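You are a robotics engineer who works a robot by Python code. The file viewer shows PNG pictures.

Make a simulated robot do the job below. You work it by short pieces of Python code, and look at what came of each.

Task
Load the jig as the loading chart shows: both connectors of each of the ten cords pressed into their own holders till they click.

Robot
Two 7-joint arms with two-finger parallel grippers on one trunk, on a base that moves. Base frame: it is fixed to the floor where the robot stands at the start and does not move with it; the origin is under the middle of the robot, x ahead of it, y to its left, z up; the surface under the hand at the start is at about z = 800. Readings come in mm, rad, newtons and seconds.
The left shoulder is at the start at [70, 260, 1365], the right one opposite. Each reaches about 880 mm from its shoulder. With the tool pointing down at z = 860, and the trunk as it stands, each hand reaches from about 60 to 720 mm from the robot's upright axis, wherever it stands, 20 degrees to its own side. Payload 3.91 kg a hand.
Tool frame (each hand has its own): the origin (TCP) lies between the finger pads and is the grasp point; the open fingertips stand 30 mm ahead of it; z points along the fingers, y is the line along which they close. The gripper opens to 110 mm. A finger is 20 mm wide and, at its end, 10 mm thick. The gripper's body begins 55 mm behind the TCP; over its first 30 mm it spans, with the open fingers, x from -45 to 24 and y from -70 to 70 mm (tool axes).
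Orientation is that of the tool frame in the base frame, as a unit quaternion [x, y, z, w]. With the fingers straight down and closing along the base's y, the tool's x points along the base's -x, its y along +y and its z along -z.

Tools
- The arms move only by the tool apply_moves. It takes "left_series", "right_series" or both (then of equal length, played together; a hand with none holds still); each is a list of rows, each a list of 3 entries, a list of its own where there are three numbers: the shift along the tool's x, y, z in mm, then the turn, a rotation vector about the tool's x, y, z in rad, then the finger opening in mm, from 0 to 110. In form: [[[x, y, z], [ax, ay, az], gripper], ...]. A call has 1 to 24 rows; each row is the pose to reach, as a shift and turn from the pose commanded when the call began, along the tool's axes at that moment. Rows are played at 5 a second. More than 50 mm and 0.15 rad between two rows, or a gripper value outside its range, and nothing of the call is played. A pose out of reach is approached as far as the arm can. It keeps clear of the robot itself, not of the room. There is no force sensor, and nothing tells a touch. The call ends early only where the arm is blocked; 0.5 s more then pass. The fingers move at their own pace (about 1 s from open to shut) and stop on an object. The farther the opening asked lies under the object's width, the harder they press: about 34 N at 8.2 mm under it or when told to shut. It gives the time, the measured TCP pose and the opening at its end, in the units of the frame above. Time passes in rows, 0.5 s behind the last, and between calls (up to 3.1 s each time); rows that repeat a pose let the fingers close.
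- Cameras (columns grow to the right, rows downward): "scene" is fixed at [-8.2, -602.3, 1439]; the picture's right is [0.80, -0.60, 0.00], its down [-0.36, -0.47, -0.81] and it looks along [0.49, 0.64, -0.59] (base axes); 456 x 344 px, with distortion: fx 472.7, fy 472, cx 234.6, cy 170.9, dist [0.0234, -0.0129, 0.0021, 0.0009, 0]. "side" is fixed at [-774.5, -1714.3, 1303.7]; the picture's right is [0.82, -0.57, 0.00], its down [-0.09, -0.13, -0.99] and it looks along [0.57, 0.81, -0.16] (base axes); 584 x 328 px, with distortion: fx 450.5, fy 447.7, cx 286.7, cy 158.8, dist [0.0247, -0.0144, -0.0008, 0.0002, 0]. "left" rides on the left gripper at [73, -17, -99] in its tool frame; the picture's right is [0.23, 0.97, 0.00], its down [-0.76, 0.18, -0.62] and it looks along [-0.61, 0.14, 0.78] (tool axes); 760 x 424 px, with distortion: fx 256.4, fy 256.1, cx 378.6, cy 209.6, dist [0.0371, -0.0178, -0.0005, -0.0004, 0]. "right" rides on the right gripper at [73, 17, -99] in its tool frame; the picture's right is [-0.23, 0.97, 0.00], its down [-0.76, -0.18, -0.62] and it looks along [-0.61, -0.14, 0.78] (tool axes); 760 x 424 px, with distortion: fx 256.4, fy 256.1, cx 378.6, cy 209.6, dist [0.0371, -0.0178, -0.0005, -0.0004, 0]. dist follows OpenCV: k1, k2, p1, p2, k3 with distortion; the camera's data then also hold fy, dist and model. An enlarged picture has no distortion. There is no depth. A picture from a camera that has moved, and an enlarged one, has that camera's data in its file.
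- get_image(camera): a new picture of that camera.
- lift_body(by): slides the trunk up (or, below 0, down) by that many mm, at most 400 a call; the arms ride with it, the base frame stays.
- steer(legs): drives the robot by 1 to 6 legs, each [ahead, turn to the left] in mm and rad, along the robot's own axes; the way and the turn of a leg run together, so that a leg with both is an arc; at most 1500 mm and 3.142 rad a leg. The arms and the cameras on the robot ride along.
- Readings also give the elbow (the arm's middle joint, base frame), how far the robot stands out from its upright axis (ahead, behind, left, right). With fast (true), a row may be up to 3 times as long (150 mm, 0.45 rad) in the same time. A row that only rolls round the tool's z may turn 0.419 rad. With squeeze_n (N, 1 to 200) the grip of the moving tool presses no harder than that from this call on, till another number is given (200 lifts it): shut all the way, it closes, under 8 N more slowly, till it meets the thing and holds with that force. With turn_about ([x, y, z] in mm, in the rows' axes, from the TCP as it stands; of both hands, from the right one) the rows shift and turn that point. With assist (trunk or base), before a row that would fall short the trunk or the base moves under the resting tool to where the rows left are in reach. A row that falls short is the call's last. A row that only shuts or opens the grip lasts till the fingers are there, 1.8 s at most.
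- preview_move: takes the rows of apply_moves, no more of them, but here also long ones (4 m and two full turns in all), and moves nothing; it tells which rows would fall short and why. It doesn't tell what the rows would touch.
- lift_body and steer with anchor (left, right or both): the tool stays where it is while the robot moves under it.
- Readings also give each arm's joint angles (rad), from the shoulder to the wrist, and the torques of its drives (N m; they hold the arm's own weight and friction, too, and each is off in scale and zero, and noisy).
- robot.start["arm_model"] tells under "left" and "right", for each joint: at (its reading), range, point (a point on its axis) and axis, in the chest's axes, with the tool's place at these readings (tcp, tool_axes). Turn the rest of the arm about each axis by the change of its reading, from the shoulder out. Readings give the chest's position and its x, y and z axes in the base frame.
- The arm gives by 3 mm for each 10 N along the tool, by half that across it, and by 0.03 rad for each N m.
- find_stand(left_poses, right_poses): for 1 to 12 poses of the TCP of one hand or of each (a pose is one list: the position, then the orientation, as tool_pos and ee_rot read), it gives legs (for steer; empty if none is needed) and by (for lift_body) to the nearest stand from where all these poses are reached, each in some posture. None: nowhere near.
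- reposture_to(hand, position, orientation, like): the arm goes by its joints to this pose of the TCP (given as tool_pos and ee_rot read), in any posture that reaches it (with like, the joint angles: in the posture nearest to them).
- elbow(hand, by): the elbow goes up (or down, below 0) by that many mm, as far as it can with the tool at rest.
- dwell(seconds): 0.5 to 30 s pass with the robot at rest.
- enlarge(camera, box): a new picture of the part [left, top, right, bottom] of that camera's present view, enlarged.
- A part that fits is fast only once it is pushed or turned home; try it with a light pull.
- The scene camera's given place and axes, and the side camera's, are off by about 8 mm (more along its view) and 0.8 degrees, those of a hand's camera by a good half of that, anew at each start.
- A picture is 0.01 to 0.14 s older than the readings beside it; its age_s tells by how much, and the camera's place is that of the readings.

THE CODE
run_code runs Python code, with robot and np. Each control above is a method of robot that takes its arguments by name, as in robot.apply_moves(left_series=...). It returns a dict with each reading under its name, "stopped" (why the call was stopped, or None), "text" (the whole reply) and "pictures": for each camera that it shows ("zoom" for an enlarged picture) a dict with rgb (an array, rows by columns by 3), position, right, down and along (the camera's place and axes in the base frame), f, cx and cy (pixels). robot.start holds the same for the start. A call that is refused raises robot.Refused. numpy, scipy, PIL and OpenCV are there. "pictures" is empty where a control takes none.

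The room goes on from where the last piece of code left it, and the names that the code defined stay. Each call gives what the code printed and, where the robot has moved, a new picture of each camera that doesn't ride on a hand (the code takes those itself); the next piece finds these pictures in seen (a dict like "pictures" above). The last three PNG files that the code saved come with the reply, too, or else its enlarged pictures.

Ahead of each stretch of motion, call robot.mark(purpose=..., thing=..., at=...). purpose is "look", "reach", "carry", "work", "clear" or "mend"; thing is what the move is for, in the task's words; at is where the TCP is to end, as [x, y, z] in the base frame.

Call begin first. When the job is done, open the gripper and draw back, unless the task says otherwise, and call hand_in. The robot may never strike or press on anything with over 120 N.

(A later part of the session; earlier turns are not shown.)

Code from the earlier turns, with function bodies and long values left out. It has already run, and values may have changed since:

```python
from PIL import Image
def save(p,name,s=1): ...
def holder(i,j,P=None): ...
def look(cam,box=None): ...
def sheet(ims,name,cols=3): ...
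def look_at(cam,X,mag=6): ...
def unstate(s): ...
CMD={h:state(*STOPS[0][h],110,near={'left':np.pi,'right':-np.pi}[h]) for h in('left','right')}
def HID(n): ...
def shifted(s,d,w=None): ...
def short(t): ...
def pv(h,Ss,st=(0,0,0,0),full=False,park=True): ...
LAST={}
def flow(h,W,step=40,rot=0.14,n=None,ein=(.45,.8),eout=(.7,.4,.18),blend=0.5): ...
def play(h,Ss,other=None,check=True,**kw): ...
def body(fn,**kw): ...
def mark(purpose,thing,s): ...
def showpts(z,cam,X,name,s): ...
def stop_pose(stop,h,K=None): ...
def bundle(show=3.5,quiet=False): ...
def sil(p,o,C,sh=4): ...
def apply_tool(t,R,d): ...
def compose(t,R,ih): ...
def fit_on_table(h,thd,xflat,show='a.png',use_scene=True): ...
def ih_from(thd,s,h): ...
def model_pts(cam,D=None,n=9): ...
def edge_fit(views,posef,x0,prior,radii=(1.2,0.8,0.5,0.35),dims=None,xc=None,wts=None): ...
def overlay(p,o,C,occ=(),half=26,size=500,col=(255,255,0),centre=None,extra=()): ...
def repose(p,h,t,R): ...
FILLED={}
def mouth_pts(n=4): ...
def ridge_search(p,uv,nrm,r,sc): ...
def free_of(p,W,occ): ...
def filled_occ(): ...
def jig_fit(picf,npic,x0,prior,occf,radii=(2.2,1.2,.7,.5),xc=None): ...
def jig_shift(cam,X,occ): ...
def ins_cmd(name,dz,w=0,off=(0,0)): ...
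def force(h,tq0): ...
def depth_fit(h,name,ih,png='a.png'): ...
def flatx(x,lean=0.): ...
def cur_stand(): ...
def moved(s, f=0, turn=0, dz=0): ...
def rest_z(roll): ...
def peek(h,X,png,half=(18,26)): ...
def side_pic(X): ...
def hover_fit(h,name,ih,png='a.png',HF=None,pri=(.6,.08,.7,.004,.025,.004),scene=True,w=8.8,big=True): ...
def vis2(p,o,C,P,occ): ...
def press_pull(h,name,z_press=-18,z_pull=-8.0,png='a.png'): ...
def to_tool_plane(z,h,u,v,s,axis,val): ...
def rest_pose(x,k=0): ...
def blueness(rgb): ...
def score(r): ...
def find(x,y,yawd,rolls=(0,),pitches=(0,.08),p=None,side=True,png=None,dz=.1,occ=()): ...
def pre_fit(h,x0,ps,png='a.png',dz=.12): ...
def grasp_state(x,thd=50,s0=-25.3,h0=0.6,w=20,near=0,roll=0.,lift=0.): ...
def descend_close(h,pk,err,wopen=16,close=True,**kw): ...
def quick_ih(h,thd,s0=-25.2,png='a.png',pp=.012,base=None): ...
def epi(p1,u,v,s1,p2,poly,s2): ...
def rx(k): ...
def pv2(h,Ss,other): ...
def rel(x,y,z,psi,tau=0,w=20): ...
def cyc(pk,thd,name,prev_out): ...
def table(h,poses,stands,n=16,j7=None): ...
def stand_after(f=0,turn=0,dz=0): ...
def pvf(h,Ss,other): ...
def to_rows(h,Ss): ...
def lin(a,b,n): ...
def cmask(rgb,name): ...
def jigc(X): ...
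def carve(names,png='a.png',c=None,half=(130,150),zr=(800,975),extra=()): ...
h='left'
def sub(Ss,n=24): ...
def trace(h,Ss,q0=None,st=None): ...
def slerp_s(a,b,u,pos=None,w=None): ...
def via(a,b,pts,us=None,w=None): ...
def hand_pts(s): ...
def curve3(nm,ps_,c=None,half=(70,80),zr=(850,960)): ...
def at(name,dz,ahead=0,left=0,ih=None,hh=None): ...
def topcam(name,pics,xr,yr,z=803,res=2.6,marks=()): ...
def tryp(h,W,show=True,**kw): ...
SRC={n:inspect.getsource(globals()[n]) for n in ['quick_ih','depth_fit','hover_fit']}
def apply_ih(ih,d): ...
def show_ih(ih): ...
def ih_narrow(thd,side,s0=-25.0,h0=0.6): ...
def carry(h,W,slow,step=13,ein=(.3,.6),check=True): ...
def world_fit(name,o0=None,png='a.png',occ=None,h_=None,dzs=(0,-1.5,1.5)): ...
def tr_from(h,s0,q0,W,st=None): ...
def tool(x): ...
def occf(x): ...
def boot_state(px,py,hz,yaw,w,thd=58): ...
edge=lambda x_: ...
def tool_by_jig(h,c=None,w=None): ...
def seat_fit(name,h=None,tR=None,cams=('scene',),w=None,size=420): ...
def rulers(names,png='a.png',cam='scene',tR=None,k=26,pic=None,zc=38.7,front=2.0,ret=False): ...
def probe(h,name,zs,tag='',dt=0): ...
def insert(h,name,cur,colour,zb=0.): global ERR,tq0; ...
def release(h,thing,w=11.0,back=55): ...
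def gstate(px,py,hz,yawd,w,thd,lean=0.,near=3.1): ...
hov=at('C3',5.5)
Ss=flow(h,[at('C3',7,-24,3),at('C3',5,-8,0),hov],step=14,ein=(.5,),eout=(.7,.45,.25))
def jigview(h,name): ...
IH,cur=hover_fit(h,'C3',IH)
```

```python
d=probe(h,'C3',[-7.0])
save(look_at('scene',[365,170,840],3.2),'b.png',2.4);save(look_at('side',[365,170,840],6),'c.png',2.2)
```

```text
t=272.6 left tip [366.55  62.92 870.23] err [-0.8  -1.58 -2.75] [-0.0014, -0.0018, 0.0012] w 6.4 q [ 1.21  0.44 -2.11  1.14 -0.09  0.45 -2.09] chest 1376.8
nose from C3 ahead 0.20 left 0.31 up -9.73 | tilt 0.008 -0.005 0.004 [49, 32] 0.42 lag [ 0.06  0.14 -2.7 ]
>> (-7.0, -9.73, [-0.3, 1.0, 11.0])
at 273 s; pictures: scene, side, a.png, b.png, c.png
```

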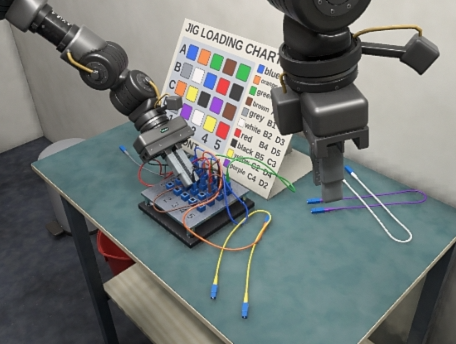

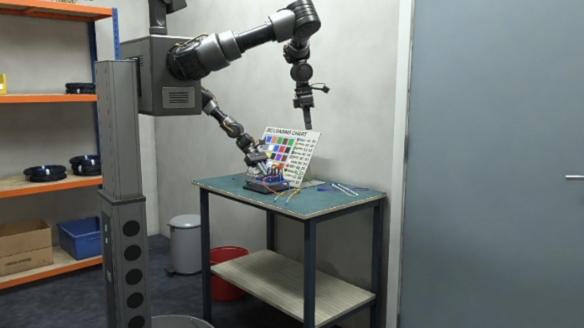

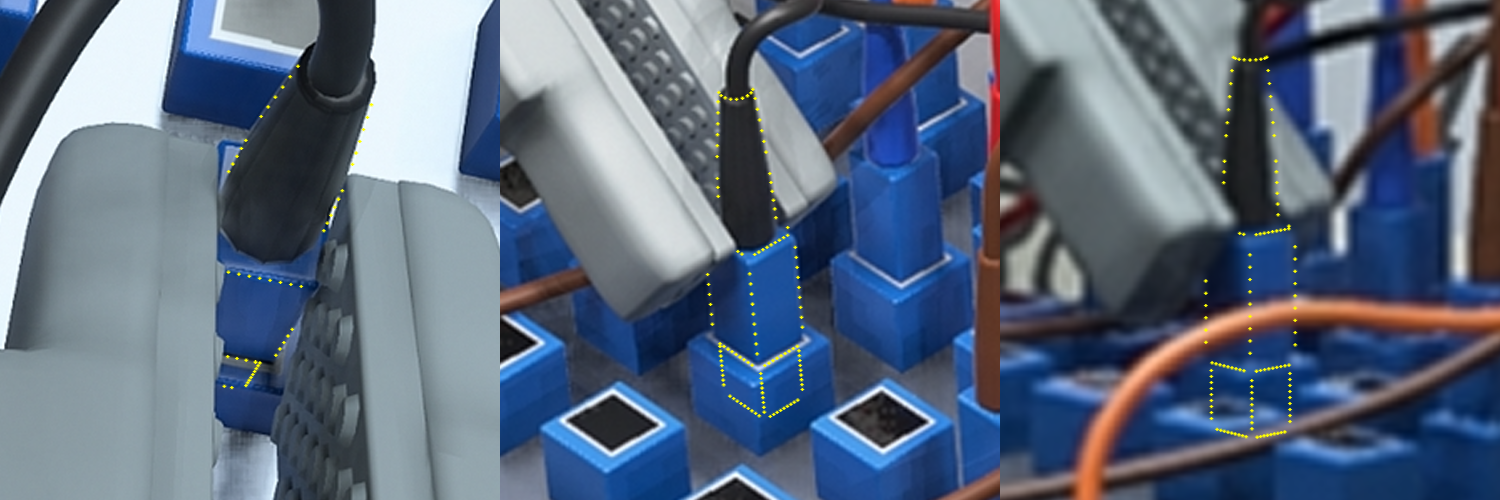

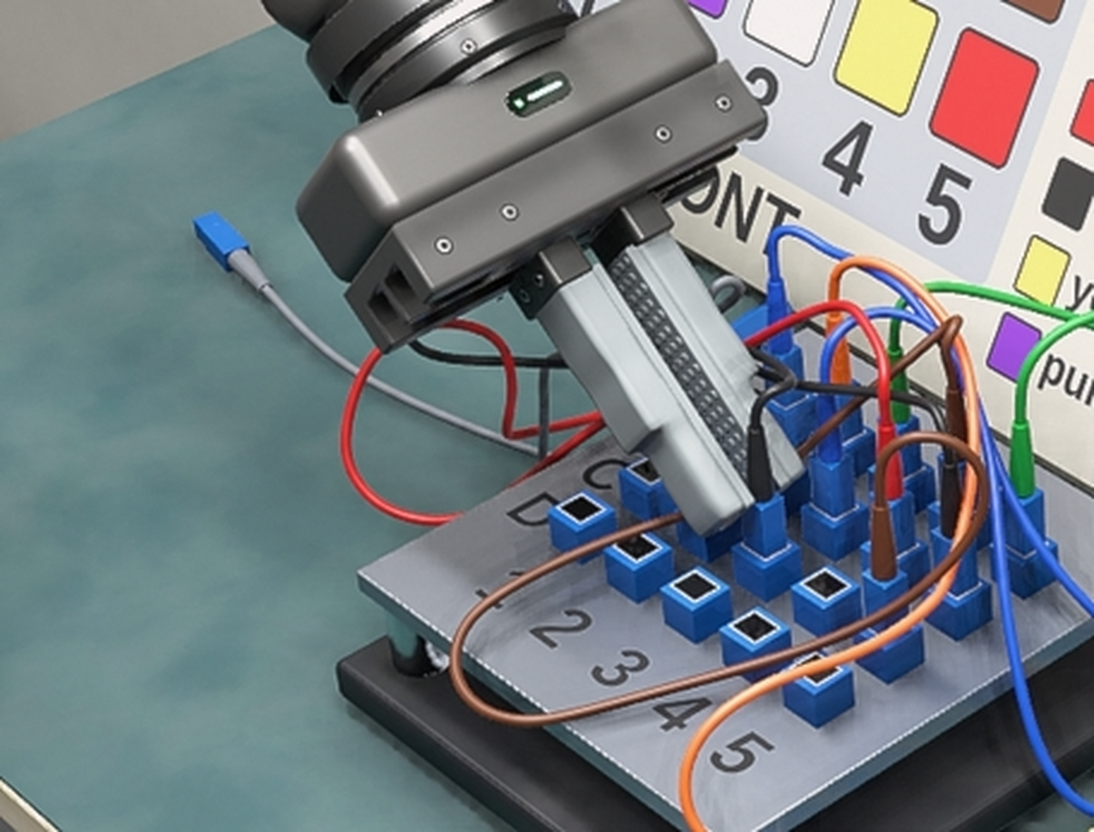

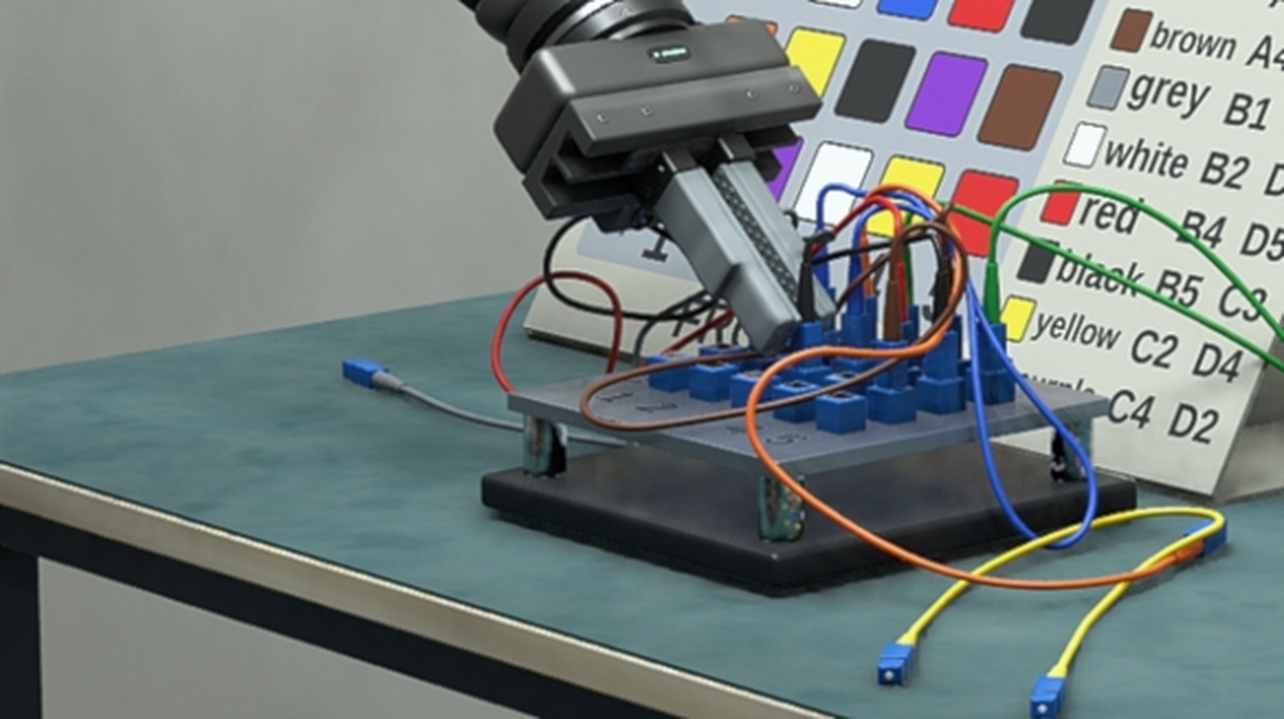

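```python
FILLED['C3']='black'
print(FILLED)
print(np.round(CMD['left'],3), np.round(CMD['right'],3))
import inspect
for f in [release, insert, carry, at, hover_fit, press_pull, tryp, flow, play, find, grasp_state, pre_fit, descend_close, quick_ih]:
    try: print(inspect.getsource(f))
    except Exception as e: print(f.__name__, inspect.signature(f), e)
```

```text
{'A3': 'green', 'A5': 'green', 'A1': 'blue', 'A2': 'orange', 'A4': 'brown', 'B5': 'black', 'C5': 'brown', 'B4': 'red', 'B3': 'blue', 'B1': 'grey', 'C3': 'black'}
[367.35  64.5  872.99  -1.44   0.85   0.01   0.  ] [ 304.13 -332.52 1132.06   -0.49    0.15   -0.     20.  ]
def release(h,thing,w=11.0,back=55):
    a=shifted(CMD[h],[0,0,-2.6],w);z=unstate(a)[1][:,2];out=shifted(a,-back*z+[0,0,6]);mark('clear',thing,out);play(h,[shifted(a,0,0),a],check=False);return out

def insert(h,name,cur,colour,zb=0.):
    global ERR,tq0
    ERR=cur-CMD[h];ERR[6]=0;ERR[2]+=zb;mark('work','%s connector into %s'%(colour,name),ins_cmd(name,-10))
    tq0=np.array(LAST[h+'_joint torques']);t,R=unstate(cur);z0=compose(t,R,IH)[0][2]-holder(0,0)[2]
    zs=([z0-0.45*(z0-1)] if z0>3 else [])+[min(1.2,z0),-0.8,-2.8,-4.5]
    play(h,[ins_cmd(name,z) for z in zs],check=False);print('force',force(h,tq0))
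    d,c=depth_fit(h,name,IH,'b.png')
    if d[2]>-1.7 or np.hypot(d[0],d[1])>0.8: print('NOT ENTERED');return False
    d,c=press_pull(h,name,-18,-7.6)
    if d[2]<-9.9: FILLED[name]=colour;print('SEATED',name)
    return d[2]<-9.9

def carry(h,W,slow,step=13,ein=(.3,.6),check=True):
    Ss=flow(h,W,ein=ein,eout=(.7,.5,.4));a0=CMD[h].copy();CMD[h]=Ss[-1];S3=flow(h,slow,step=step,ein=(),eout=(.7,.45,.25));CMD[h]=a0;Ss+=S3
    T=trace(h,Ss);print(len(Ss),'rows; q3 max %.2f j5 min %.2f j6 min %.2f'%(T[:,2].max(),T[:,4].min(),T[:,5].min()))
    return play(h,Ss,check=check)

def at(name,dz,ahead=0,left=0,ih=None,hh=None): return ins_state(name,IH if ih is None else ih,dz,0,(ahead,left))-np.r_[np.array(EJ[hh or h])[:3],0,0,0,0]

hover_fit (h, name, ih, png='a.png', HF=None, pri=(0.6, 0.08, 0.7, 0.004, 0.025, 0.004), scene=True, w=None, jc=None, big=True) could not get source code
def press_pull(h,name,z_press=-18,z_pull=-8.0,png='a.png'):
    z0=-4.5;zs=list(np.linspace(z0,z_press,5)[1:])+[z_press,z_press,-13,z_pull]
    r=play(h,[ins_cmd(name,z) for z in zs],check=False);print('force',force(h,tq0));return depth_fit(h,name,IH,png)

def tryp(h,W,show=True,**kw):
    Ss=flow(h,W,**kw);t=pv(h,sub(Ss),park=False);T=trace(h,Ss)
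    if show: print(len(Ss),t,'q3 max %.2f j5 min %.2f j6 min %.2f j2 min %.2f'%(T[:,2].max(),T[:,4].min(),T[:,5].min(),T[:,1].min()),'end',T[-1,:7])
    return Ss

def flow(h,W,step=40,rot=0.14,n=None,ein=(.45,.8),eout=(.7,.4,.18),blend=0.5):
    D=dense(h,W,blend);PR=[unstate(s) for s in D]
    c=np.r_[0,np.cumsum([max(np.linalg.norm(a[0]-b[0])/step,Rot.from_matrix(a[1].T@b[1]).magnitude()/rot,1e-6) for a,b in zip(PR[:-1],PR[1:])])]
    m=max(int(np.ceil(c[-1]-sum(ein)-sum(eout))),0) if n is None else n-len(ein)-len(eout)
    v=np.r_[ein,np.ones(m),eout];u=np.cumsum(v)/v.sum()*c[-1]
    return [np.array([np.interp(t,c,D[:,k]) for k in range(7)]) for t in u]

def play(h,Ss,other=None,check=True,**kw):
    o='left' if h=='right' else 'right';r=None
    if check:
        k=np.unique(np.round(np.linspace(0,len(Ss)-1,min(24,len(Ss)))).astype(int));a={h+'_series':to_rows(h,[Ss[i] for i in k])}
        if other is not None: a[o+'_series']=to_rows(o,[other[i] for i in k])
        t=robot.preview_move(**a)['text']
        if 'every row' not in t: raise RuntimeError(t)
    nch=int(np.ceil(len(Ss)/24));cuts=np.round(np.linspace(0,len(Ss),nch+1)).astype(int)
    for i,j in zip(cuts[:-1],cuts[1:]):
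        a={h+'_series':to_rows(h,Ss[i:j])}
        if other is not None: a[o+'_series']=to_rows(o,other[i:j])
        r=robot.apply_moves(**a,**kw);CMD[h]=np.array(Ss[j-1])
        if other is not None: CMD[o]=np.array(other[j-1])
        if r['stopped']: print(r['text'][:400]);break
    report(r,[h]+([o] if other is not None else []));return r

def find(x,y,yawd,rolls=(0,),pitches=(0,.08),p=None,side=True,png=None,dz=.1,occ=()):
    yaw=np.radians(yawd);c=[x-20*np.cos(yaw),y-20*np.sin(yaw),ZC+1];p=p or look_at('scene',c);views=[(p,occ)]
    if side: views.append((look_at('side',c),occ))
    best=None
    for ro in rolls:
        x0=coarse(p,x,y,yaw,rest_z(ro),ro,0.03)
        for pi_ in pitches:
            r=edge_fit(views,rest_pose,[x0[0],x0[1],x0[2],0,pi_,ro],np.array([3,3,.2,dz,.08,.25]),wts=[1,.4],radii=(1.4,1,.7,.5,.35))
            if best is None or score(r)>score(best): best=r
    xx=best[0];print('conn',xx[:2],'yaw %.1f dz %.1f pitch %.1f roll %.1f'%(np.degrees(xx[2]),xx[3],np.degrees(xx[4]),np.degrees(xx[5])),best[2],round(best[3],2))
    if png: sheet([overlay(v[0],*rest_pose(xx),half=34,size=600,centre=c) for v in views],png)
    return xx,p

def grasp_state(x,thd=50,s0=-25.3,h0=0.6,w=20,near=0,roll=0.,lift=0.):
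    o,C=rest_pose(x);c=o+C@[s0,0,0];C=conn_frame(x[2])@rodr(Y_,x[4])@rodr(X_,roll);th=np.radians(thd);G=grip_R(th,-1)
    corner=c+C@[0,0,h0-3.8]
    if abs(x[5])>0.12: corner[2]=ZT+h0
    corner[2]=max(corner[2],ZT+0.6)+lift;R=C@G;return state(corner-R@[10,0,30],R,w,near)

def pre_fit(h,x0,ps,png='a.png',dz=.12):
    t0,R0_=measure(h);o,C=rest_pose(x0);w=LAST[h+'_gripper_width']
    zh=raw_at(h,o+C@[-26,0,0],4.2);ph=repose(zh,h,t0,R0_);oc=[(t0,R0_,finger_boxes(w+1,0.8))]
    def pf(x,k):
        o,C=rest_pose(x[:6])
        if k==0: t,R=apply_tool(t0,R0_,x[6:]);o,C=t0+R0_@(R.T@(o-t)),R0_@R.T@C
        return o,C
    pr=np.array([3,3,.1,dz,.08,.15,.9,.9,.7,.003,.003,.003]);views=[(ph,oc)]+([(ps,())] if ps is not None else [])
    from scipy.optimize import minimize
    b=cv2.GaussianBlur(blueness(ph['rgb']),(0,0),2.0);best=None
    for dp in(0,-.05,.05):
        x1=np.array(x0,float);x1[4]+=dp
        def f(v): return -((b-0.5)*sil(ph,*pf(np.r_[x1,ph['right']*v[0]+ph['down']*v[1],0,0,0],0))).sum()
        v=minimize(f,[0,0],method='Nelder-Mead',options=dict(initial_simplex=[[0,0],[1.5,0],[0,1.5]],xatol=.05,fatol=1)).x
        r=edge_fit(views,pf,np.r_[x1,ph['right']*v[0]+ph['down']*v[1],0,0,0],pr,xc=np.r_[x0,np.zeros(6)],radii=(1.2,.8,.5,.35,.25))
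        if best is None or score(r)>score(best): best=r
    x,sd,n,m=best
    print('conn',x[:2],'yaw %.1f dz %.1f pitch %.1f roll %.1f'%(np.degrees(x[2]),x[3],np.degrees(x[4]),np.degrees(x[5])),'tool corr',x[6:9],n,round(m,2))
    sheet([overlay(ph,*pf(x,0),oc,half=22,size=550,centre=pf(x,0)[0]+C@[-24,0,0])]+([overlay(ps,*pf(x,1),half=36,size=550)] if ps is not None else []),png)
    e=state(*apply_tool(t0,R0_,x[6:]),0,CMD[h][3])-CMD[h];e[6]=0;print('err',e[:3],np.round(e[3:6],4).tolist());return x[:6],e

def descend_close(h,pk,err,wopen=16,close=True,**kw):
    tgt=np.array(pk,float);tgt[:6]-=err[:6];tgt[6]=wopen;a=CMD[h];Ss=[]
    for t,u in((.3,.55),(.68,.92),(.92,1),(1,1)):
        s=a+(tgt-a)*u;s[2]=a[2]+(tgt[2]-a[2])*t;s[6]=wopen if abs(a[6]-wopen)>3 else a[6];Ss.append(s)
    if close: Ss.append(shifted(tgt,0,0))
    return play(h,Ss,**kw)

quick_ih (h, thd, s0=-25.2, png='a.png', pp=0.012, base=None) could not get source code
at 273 s; pictures: none, as the robot has not moved
```

```python
import PIL.Image as Im
r=robot.get_image(camera='scene');ps=r['pictures']['scene'];Im.fromarray(ps['rgb']).resize((1368,1032),Im.LANCZOS).save('a.png')
p=look_at('scene',[390,100,860]) 
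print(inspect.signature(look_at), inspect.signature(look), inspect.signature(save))
Im.fromarray(p['rgb']).save('b.png')
r=robot.get_image(camera='left');Im.fromarray(r['pictures']['left']['rgb']).resize((1520,848),Im.LANCZOS).save('c.png')
```

```text
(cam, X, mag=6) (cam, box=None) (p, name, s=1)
at 273 s; pictures: a.png, b.png, c.png
```

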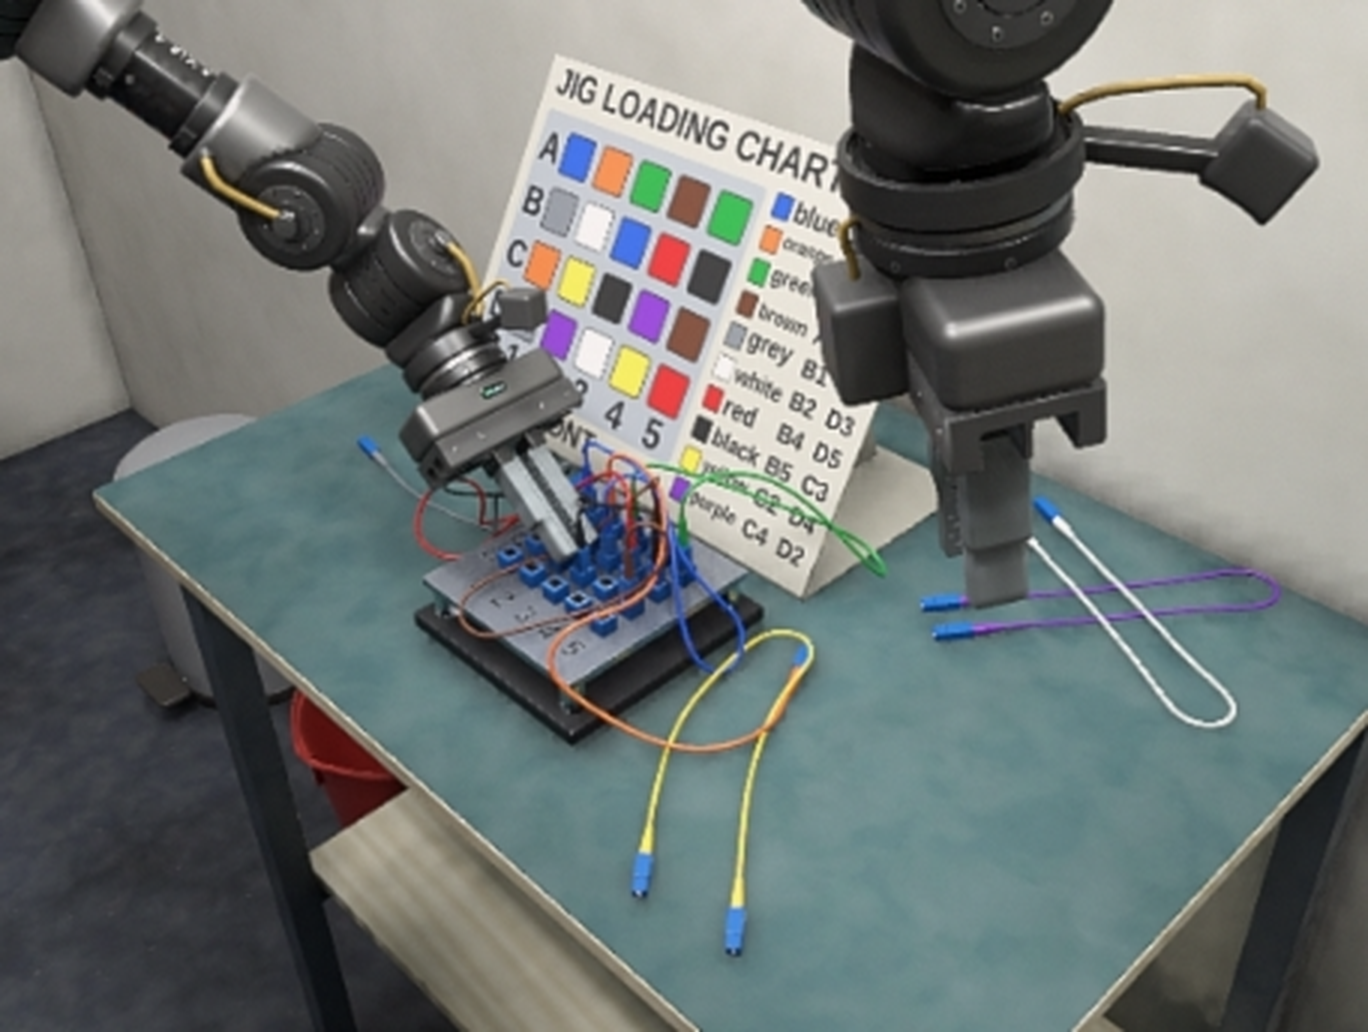

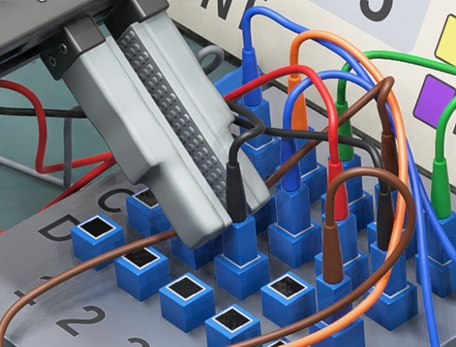

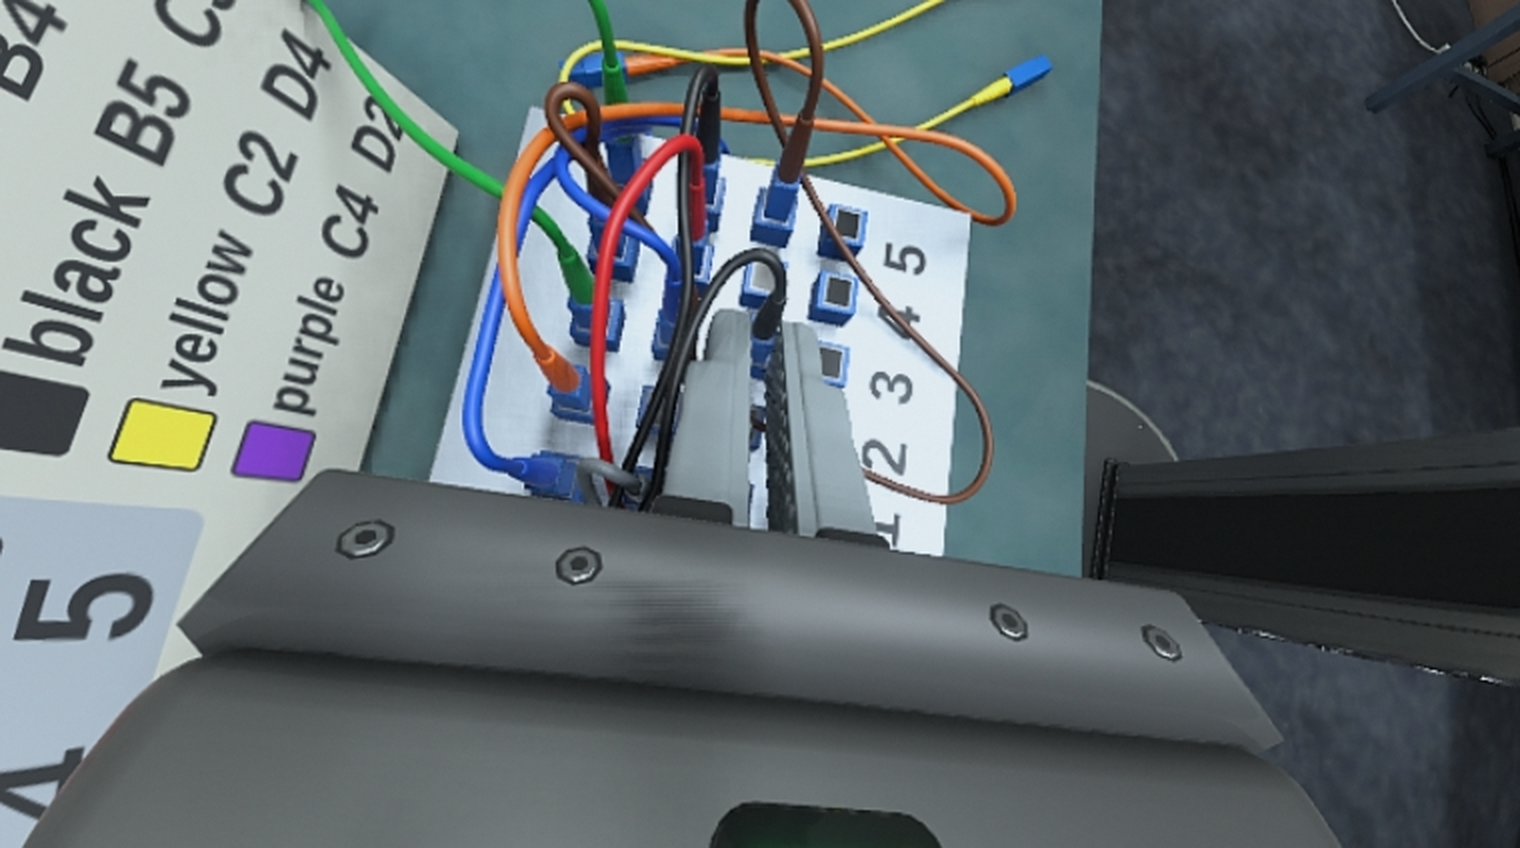

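```python
h='left'
p1=look_at('side',[380,150,880],mag=4);p2=look_at('scene',[380,170,860],mag=4)
sheet([np.array(Im.fromarray(p1['rgb']).resize((876,492),Im.LANCZOS)),np.array(Im.fromarray(p2['rgb']).resize((652,492),Im.LANCZOS))],'a.png')
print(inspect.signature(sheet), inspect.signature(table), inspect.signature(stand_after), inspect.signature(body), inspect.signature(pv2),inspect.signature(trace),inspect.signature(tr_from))
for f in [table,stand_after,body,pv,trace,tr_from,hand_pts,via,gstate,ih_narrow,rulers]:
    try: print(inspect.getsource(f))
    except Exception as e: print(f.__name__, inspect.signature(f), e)
print({k:(np.round(v,3) if not isinstance(v,(str,dict,type(None))) else '') for k,v in LAST.items() if k not in('text','pictures')})
```

```text
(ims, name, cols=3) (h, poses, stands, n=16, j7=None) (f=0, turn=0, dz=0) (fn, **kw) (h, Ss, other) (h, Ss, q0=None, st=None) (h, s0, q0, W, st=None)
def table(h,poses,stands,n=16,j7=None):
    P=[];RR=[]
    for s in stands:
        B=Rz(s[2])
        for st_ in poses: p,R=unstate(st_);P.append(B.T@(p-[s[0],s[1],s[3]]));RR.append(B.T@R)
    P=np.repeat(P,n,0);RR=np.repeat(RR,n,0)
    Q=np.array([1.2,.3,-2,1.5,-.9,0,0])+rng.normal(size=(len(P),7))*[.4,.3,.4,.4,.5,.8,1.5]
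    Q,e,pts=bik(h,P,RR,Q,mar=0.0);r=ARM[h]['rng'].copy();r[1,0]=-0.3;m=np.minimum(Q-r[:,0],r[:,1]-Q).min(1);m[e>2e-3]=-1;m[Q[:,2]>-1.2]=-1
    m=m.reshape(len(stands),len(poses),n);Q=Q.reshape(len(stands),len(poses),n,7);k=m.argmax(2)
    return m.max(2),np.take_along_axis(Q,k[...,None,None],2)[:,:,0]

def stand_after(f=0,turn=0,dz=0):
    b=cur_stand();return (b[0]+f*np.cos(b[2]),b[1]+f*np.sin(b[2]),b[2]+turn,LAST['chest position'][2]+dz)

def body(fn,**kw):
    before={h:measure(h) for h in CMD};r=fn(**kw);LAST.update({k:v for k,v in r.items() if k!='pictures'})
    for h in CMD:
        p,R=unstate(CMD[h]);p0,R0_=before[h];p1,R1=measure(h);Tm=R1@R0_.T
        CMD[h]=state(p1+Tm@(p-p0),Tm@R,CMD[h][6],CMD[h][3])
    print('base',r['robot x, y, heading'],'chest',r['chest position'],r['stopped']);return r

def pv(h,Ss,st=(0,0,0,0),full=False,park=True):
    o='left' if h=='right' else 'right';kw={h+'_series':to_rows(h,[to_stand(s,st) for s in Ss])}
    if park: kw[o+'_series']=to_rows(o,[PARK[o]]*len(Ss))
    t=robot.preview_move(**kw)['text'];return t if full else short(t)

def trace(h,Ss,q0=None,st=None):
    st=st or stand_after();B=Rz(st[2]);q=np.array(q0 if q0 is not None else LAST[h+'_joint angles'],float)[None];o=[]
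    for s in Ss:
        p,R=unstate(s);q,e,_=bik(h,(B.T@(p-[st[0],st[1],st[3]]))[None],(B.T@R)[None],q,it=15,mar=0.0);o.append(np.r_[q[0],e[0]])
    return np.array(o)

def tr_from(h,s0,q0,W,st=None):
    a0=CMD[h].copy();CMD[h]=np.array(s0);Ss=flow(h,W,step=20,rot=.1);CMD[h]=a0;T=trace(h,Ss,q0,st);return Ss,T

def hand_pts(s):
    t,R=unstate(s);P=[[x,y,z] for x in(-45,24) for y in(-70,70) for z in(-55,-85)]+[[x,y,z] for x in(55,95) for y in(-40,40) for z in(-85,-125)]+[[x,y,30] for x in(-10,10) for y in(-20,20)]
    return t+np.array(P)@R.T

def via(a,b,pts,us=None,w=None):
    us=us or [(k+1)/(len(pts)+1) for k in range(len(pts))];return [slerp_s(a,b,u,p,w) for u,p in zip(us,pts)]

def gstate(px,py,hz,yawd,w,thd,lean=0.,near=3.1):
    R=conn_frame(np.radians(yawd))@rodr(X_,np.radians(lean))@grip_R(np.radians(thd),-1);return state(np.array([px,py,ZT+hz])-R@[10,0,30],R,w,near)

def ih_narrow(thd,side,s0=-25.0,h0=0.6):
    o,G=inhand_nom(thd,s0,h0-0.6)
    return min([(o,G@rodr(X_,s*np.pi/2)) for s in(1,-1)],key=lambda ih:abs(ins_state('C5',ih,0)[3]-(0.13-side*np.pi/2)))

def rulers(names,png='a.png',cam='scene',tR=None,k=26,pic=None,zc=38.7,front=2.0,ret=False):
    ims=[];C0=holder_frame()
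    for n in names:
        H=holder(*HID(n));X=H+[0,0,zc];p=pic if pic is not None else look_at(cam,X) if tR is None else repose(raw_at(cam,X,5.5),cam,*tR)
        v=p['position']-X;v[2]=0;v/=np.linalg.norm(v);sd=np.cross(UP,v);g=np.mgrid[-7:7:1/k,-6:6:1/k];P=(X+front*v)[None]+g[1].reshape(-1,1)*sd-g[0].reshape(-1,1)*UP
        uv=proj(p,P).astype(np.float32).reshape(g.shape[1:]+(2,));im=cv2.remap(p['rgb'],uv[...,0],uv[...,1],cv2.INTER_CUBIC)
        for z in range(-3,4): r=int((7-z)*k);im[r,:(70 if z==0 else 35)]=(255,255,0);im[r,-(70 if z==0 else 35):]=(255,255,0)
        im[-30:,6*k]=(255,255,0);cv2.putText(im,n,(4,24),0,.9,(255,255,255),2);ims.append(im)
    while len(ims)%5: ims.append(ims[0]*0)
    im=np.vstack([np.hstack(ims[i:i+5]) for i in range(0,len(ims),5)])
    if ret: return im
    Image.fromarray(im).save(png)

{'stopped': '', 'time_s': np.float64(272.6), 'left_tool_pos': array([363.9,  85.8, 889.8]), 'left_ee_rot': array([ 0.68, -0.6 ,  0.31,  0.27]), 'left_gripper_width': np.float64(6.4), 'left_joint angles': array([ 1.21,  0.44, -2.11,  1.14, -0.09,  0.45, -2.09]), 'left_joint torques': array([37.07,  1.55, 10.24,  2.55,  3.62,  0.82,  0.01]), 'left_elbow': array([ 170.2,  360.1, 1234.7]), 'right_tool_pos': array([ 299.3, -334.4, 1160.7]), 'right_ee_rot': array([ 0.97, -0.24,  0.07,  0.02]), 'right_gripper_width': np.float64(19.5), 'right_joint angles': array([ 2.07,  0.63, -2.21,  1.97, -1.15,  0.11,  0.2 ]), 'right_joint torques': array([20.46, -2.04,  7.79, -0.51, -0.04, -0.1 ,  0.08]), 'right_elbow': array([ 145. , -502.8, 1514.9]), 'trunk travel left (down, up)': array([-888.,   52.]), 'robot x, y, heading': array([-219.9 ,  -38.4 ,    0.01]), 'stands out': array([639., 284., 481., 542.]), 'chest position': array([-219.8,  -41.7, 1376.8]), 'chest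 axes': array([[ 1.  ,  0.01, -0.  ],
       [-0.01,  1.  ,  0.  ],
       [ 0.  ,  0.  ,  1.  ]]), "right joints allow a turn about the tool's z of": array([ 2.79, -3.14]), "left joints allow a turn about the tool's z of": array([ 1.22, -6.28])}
at 273 s; pictures: a.png
```

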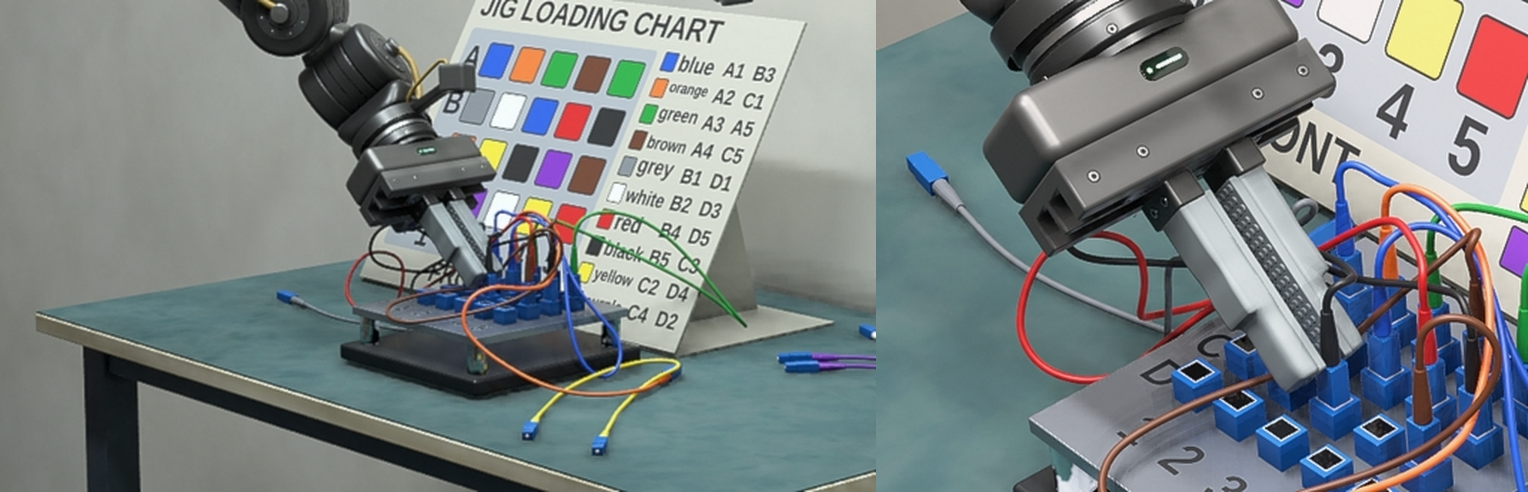

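```python
GW=8.8
out=release('left','black connector in C3',w=10.4)
a=CMD['left'].copy();z=unstate(a)[1][:,2]
o1=shifted(a,-45*z+[0,0,3]);o2=shifted(a,-95*z+[0,0,25])
pk_l=np.array([235,310,1120,-1.44,0.25,0,10.4])
mark('clear','black connector in C3',pk_l)
Ss=tryp('left',[o1,o2,pk_l],ein=(.25,.45,.7))
print(np.round(Ss,2))
```

```text
t=273.7 left tip [367.46  62.72 872.78] err [ 0.1  -1.79  2.4 ] [-0.0015, 0.0037, 0.0092] w 10.9 q [ 1.21  0.44 -2.11  1.14 -0.08  0.45 -2.09] chest 1377.5
13 ok q3 max -2.12 j5 min -0.92 j6 min 0.27 j2 min 0.47 end [ 2.19  0.96 -2.4   2.04 -0.92  0.28 -2.  ]
[[ 366.33   71.39  877.11   -1.43    0.85    0.01   10.4 ]
 [ 364.53   83.52  889.48   -1.43    0.85    0.01   10.4 ]
 [ 361.89  101.23  909.82   -1.43    0.85    0.01   10.4 ]
 [ 357.29  124.15  940.55   -1.44    0.84    0.01   10.4 ]
 [ 344.54  148.6   967.53   -1.44    0.79    0.01   10.4 ]
 [ 328.94  173.7   992.68   -1.44    0.71    0.01   10.4 ]
 [ 312.06  199.12 1017.07   -1.44    0.63    0.01   10.4 ]
 [ 294.4   224.77 1041.04   -1.44    0.54    0.01   10.4 ]
 [ 276.4   250.6  1064.97   -1.44    0.45    0.     10.4 ]
 [ 258.3   276.56 1089.03   -1.44    0.36    0.     10.4 ]
 [ 245.58  294.82 1105.94   -1.44    0.3     0.     10.4 ]
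 [ 238.29  305.28 1115.63   -1.44    0.27    0.     10.4 ]
 [ 235.    310.   1120.     -1.44    0.25    0.     10.4 ]]
at 274 s; pictures: scene, side
```

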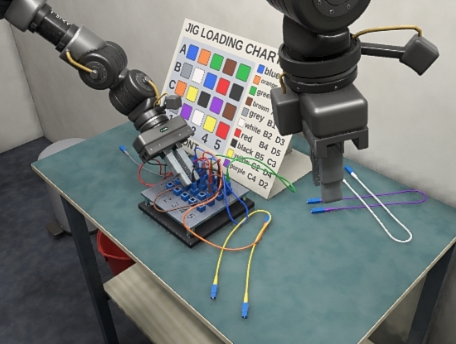

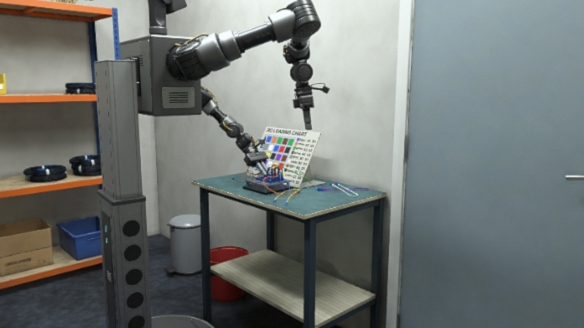

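```python
r=play('left',Ss)
p=look_at('scene',[390,80,860],mag=4);Im.fromarray(p['rgb']).resize((1140,860),Im.LANCZOS).save('a.png')
rulers(['A1','A2','A3','A4','A5','B1','B3','B4','B5','C3','C5'],'b.png')
save(look('left'),'c.png',2)
```

```text
t=276.7 left tip [ 234.62  310.65 1118.87] err [-0.38  0.65 -1.13] [0.0016, 0.0036, 0.0027] w 10.9 q [ 2.03  1.03 -2.14  2.03 -1.09  0.25 -2.03] chest 1378.4
at 277 s; pictures: scene, side, a.png, b.png, c.png
```

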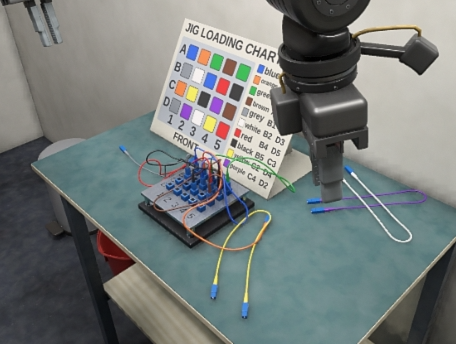

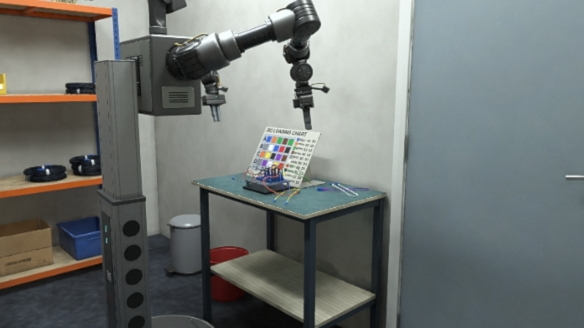

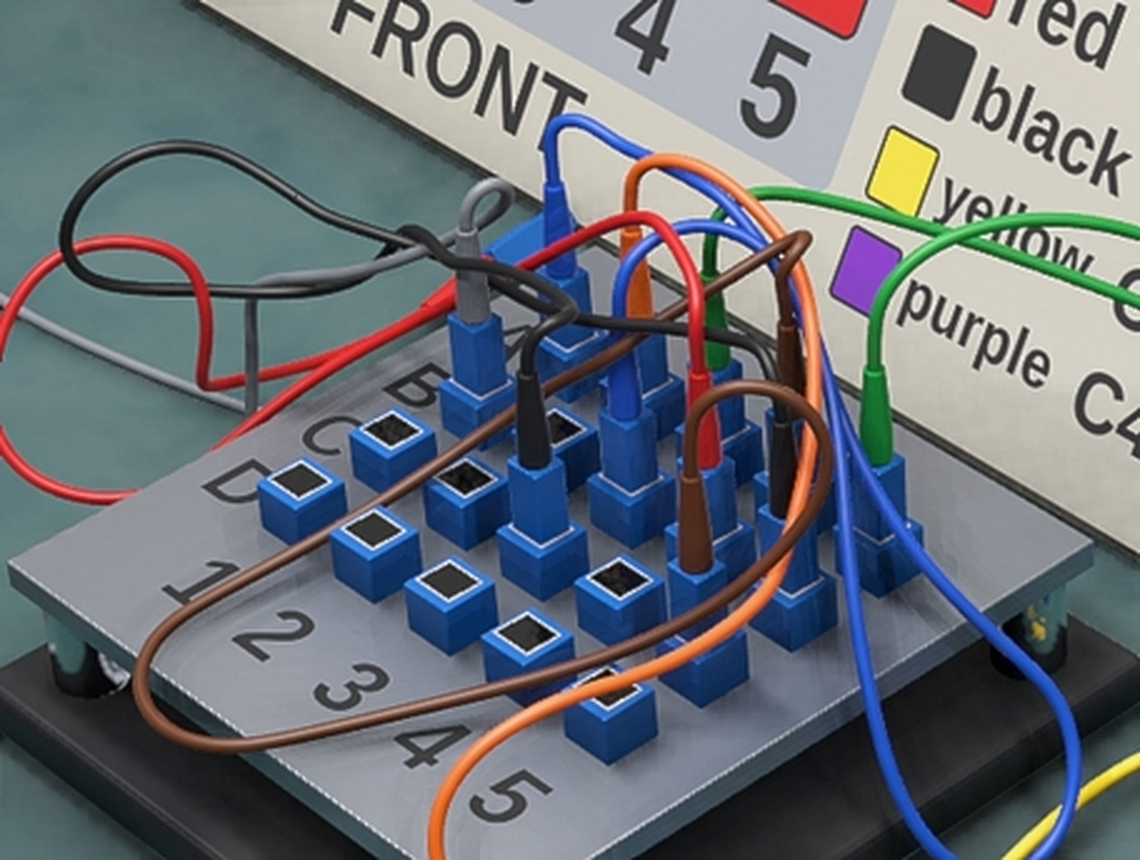

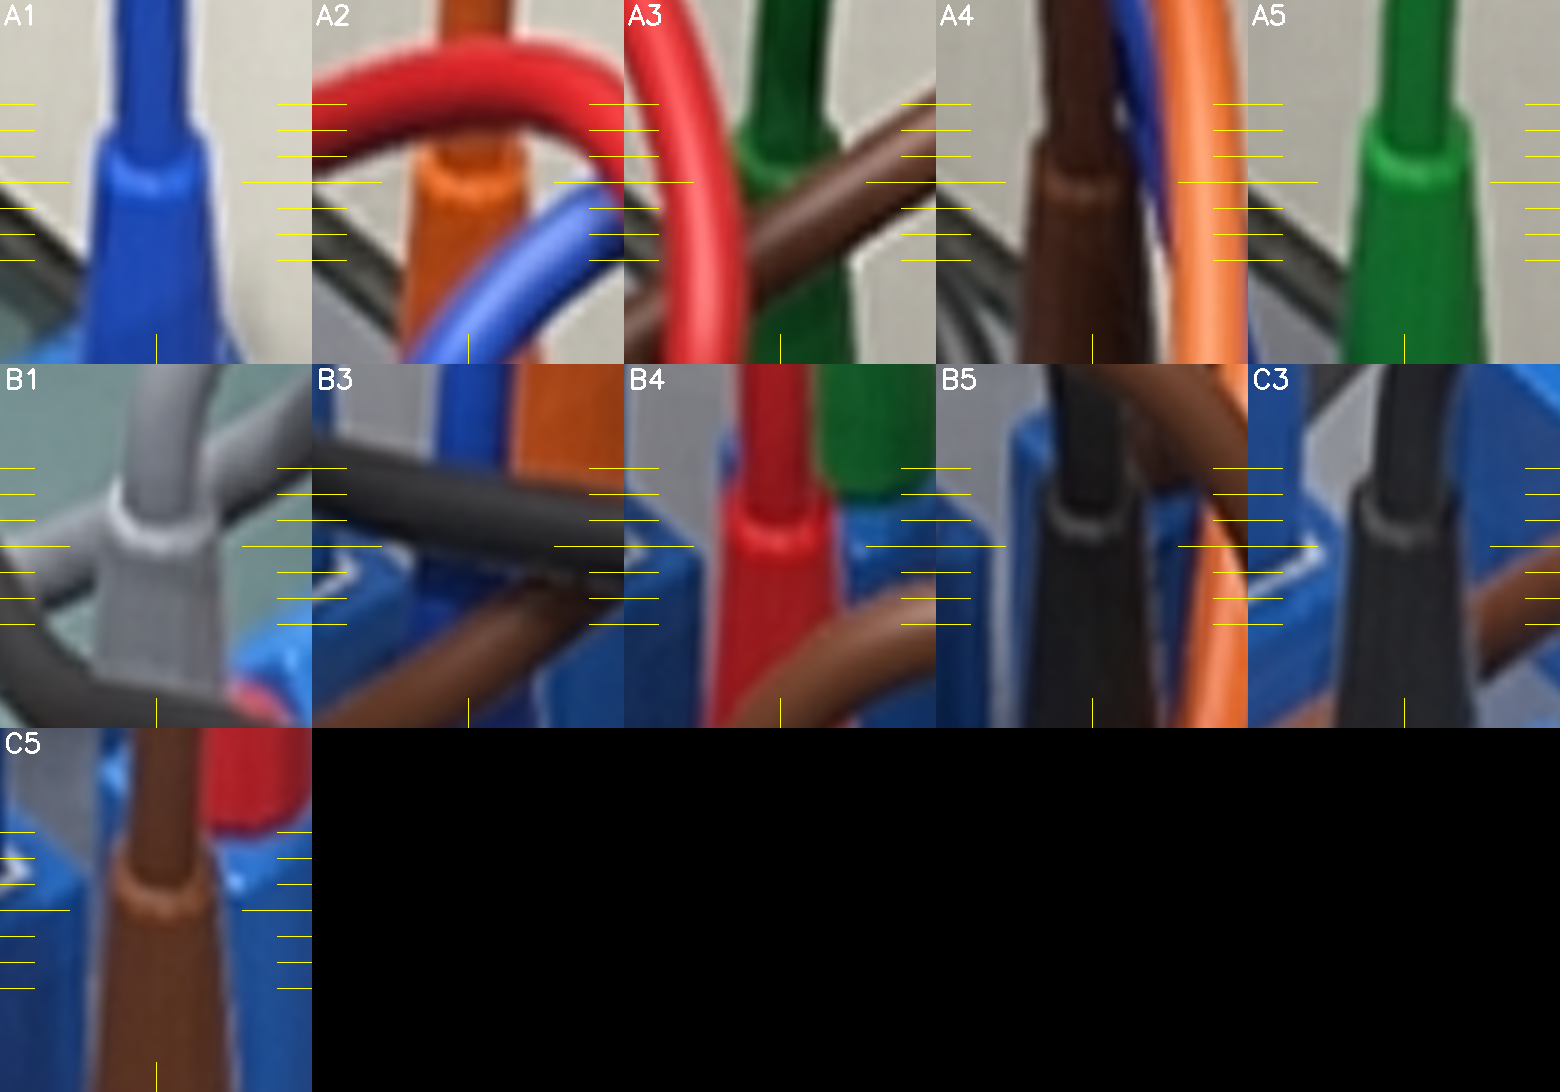

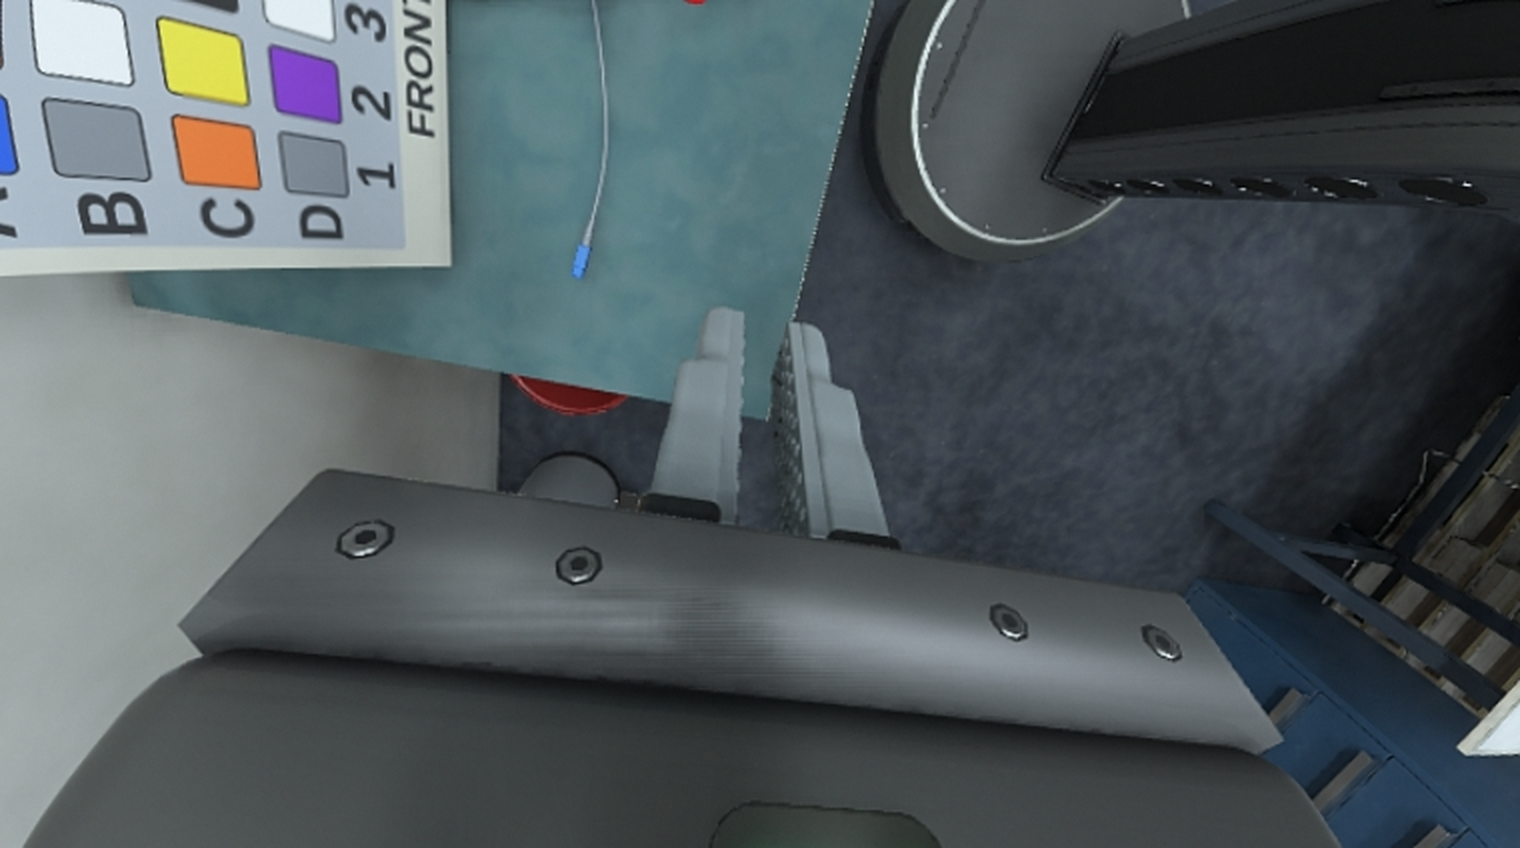

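```python
rulers(['A1','A2','A3','A4','A5','B1','B3','B4','B5','C3','C5'],'a.png',cam='side')
p=look_at('side',[380,70,880],mag=6);Im.fromarray(p['rgb']).resize((1460,820),Im.LANCZOS).save('b.png')
```

```text
at 277 s; pictures: a.png, b.png
```

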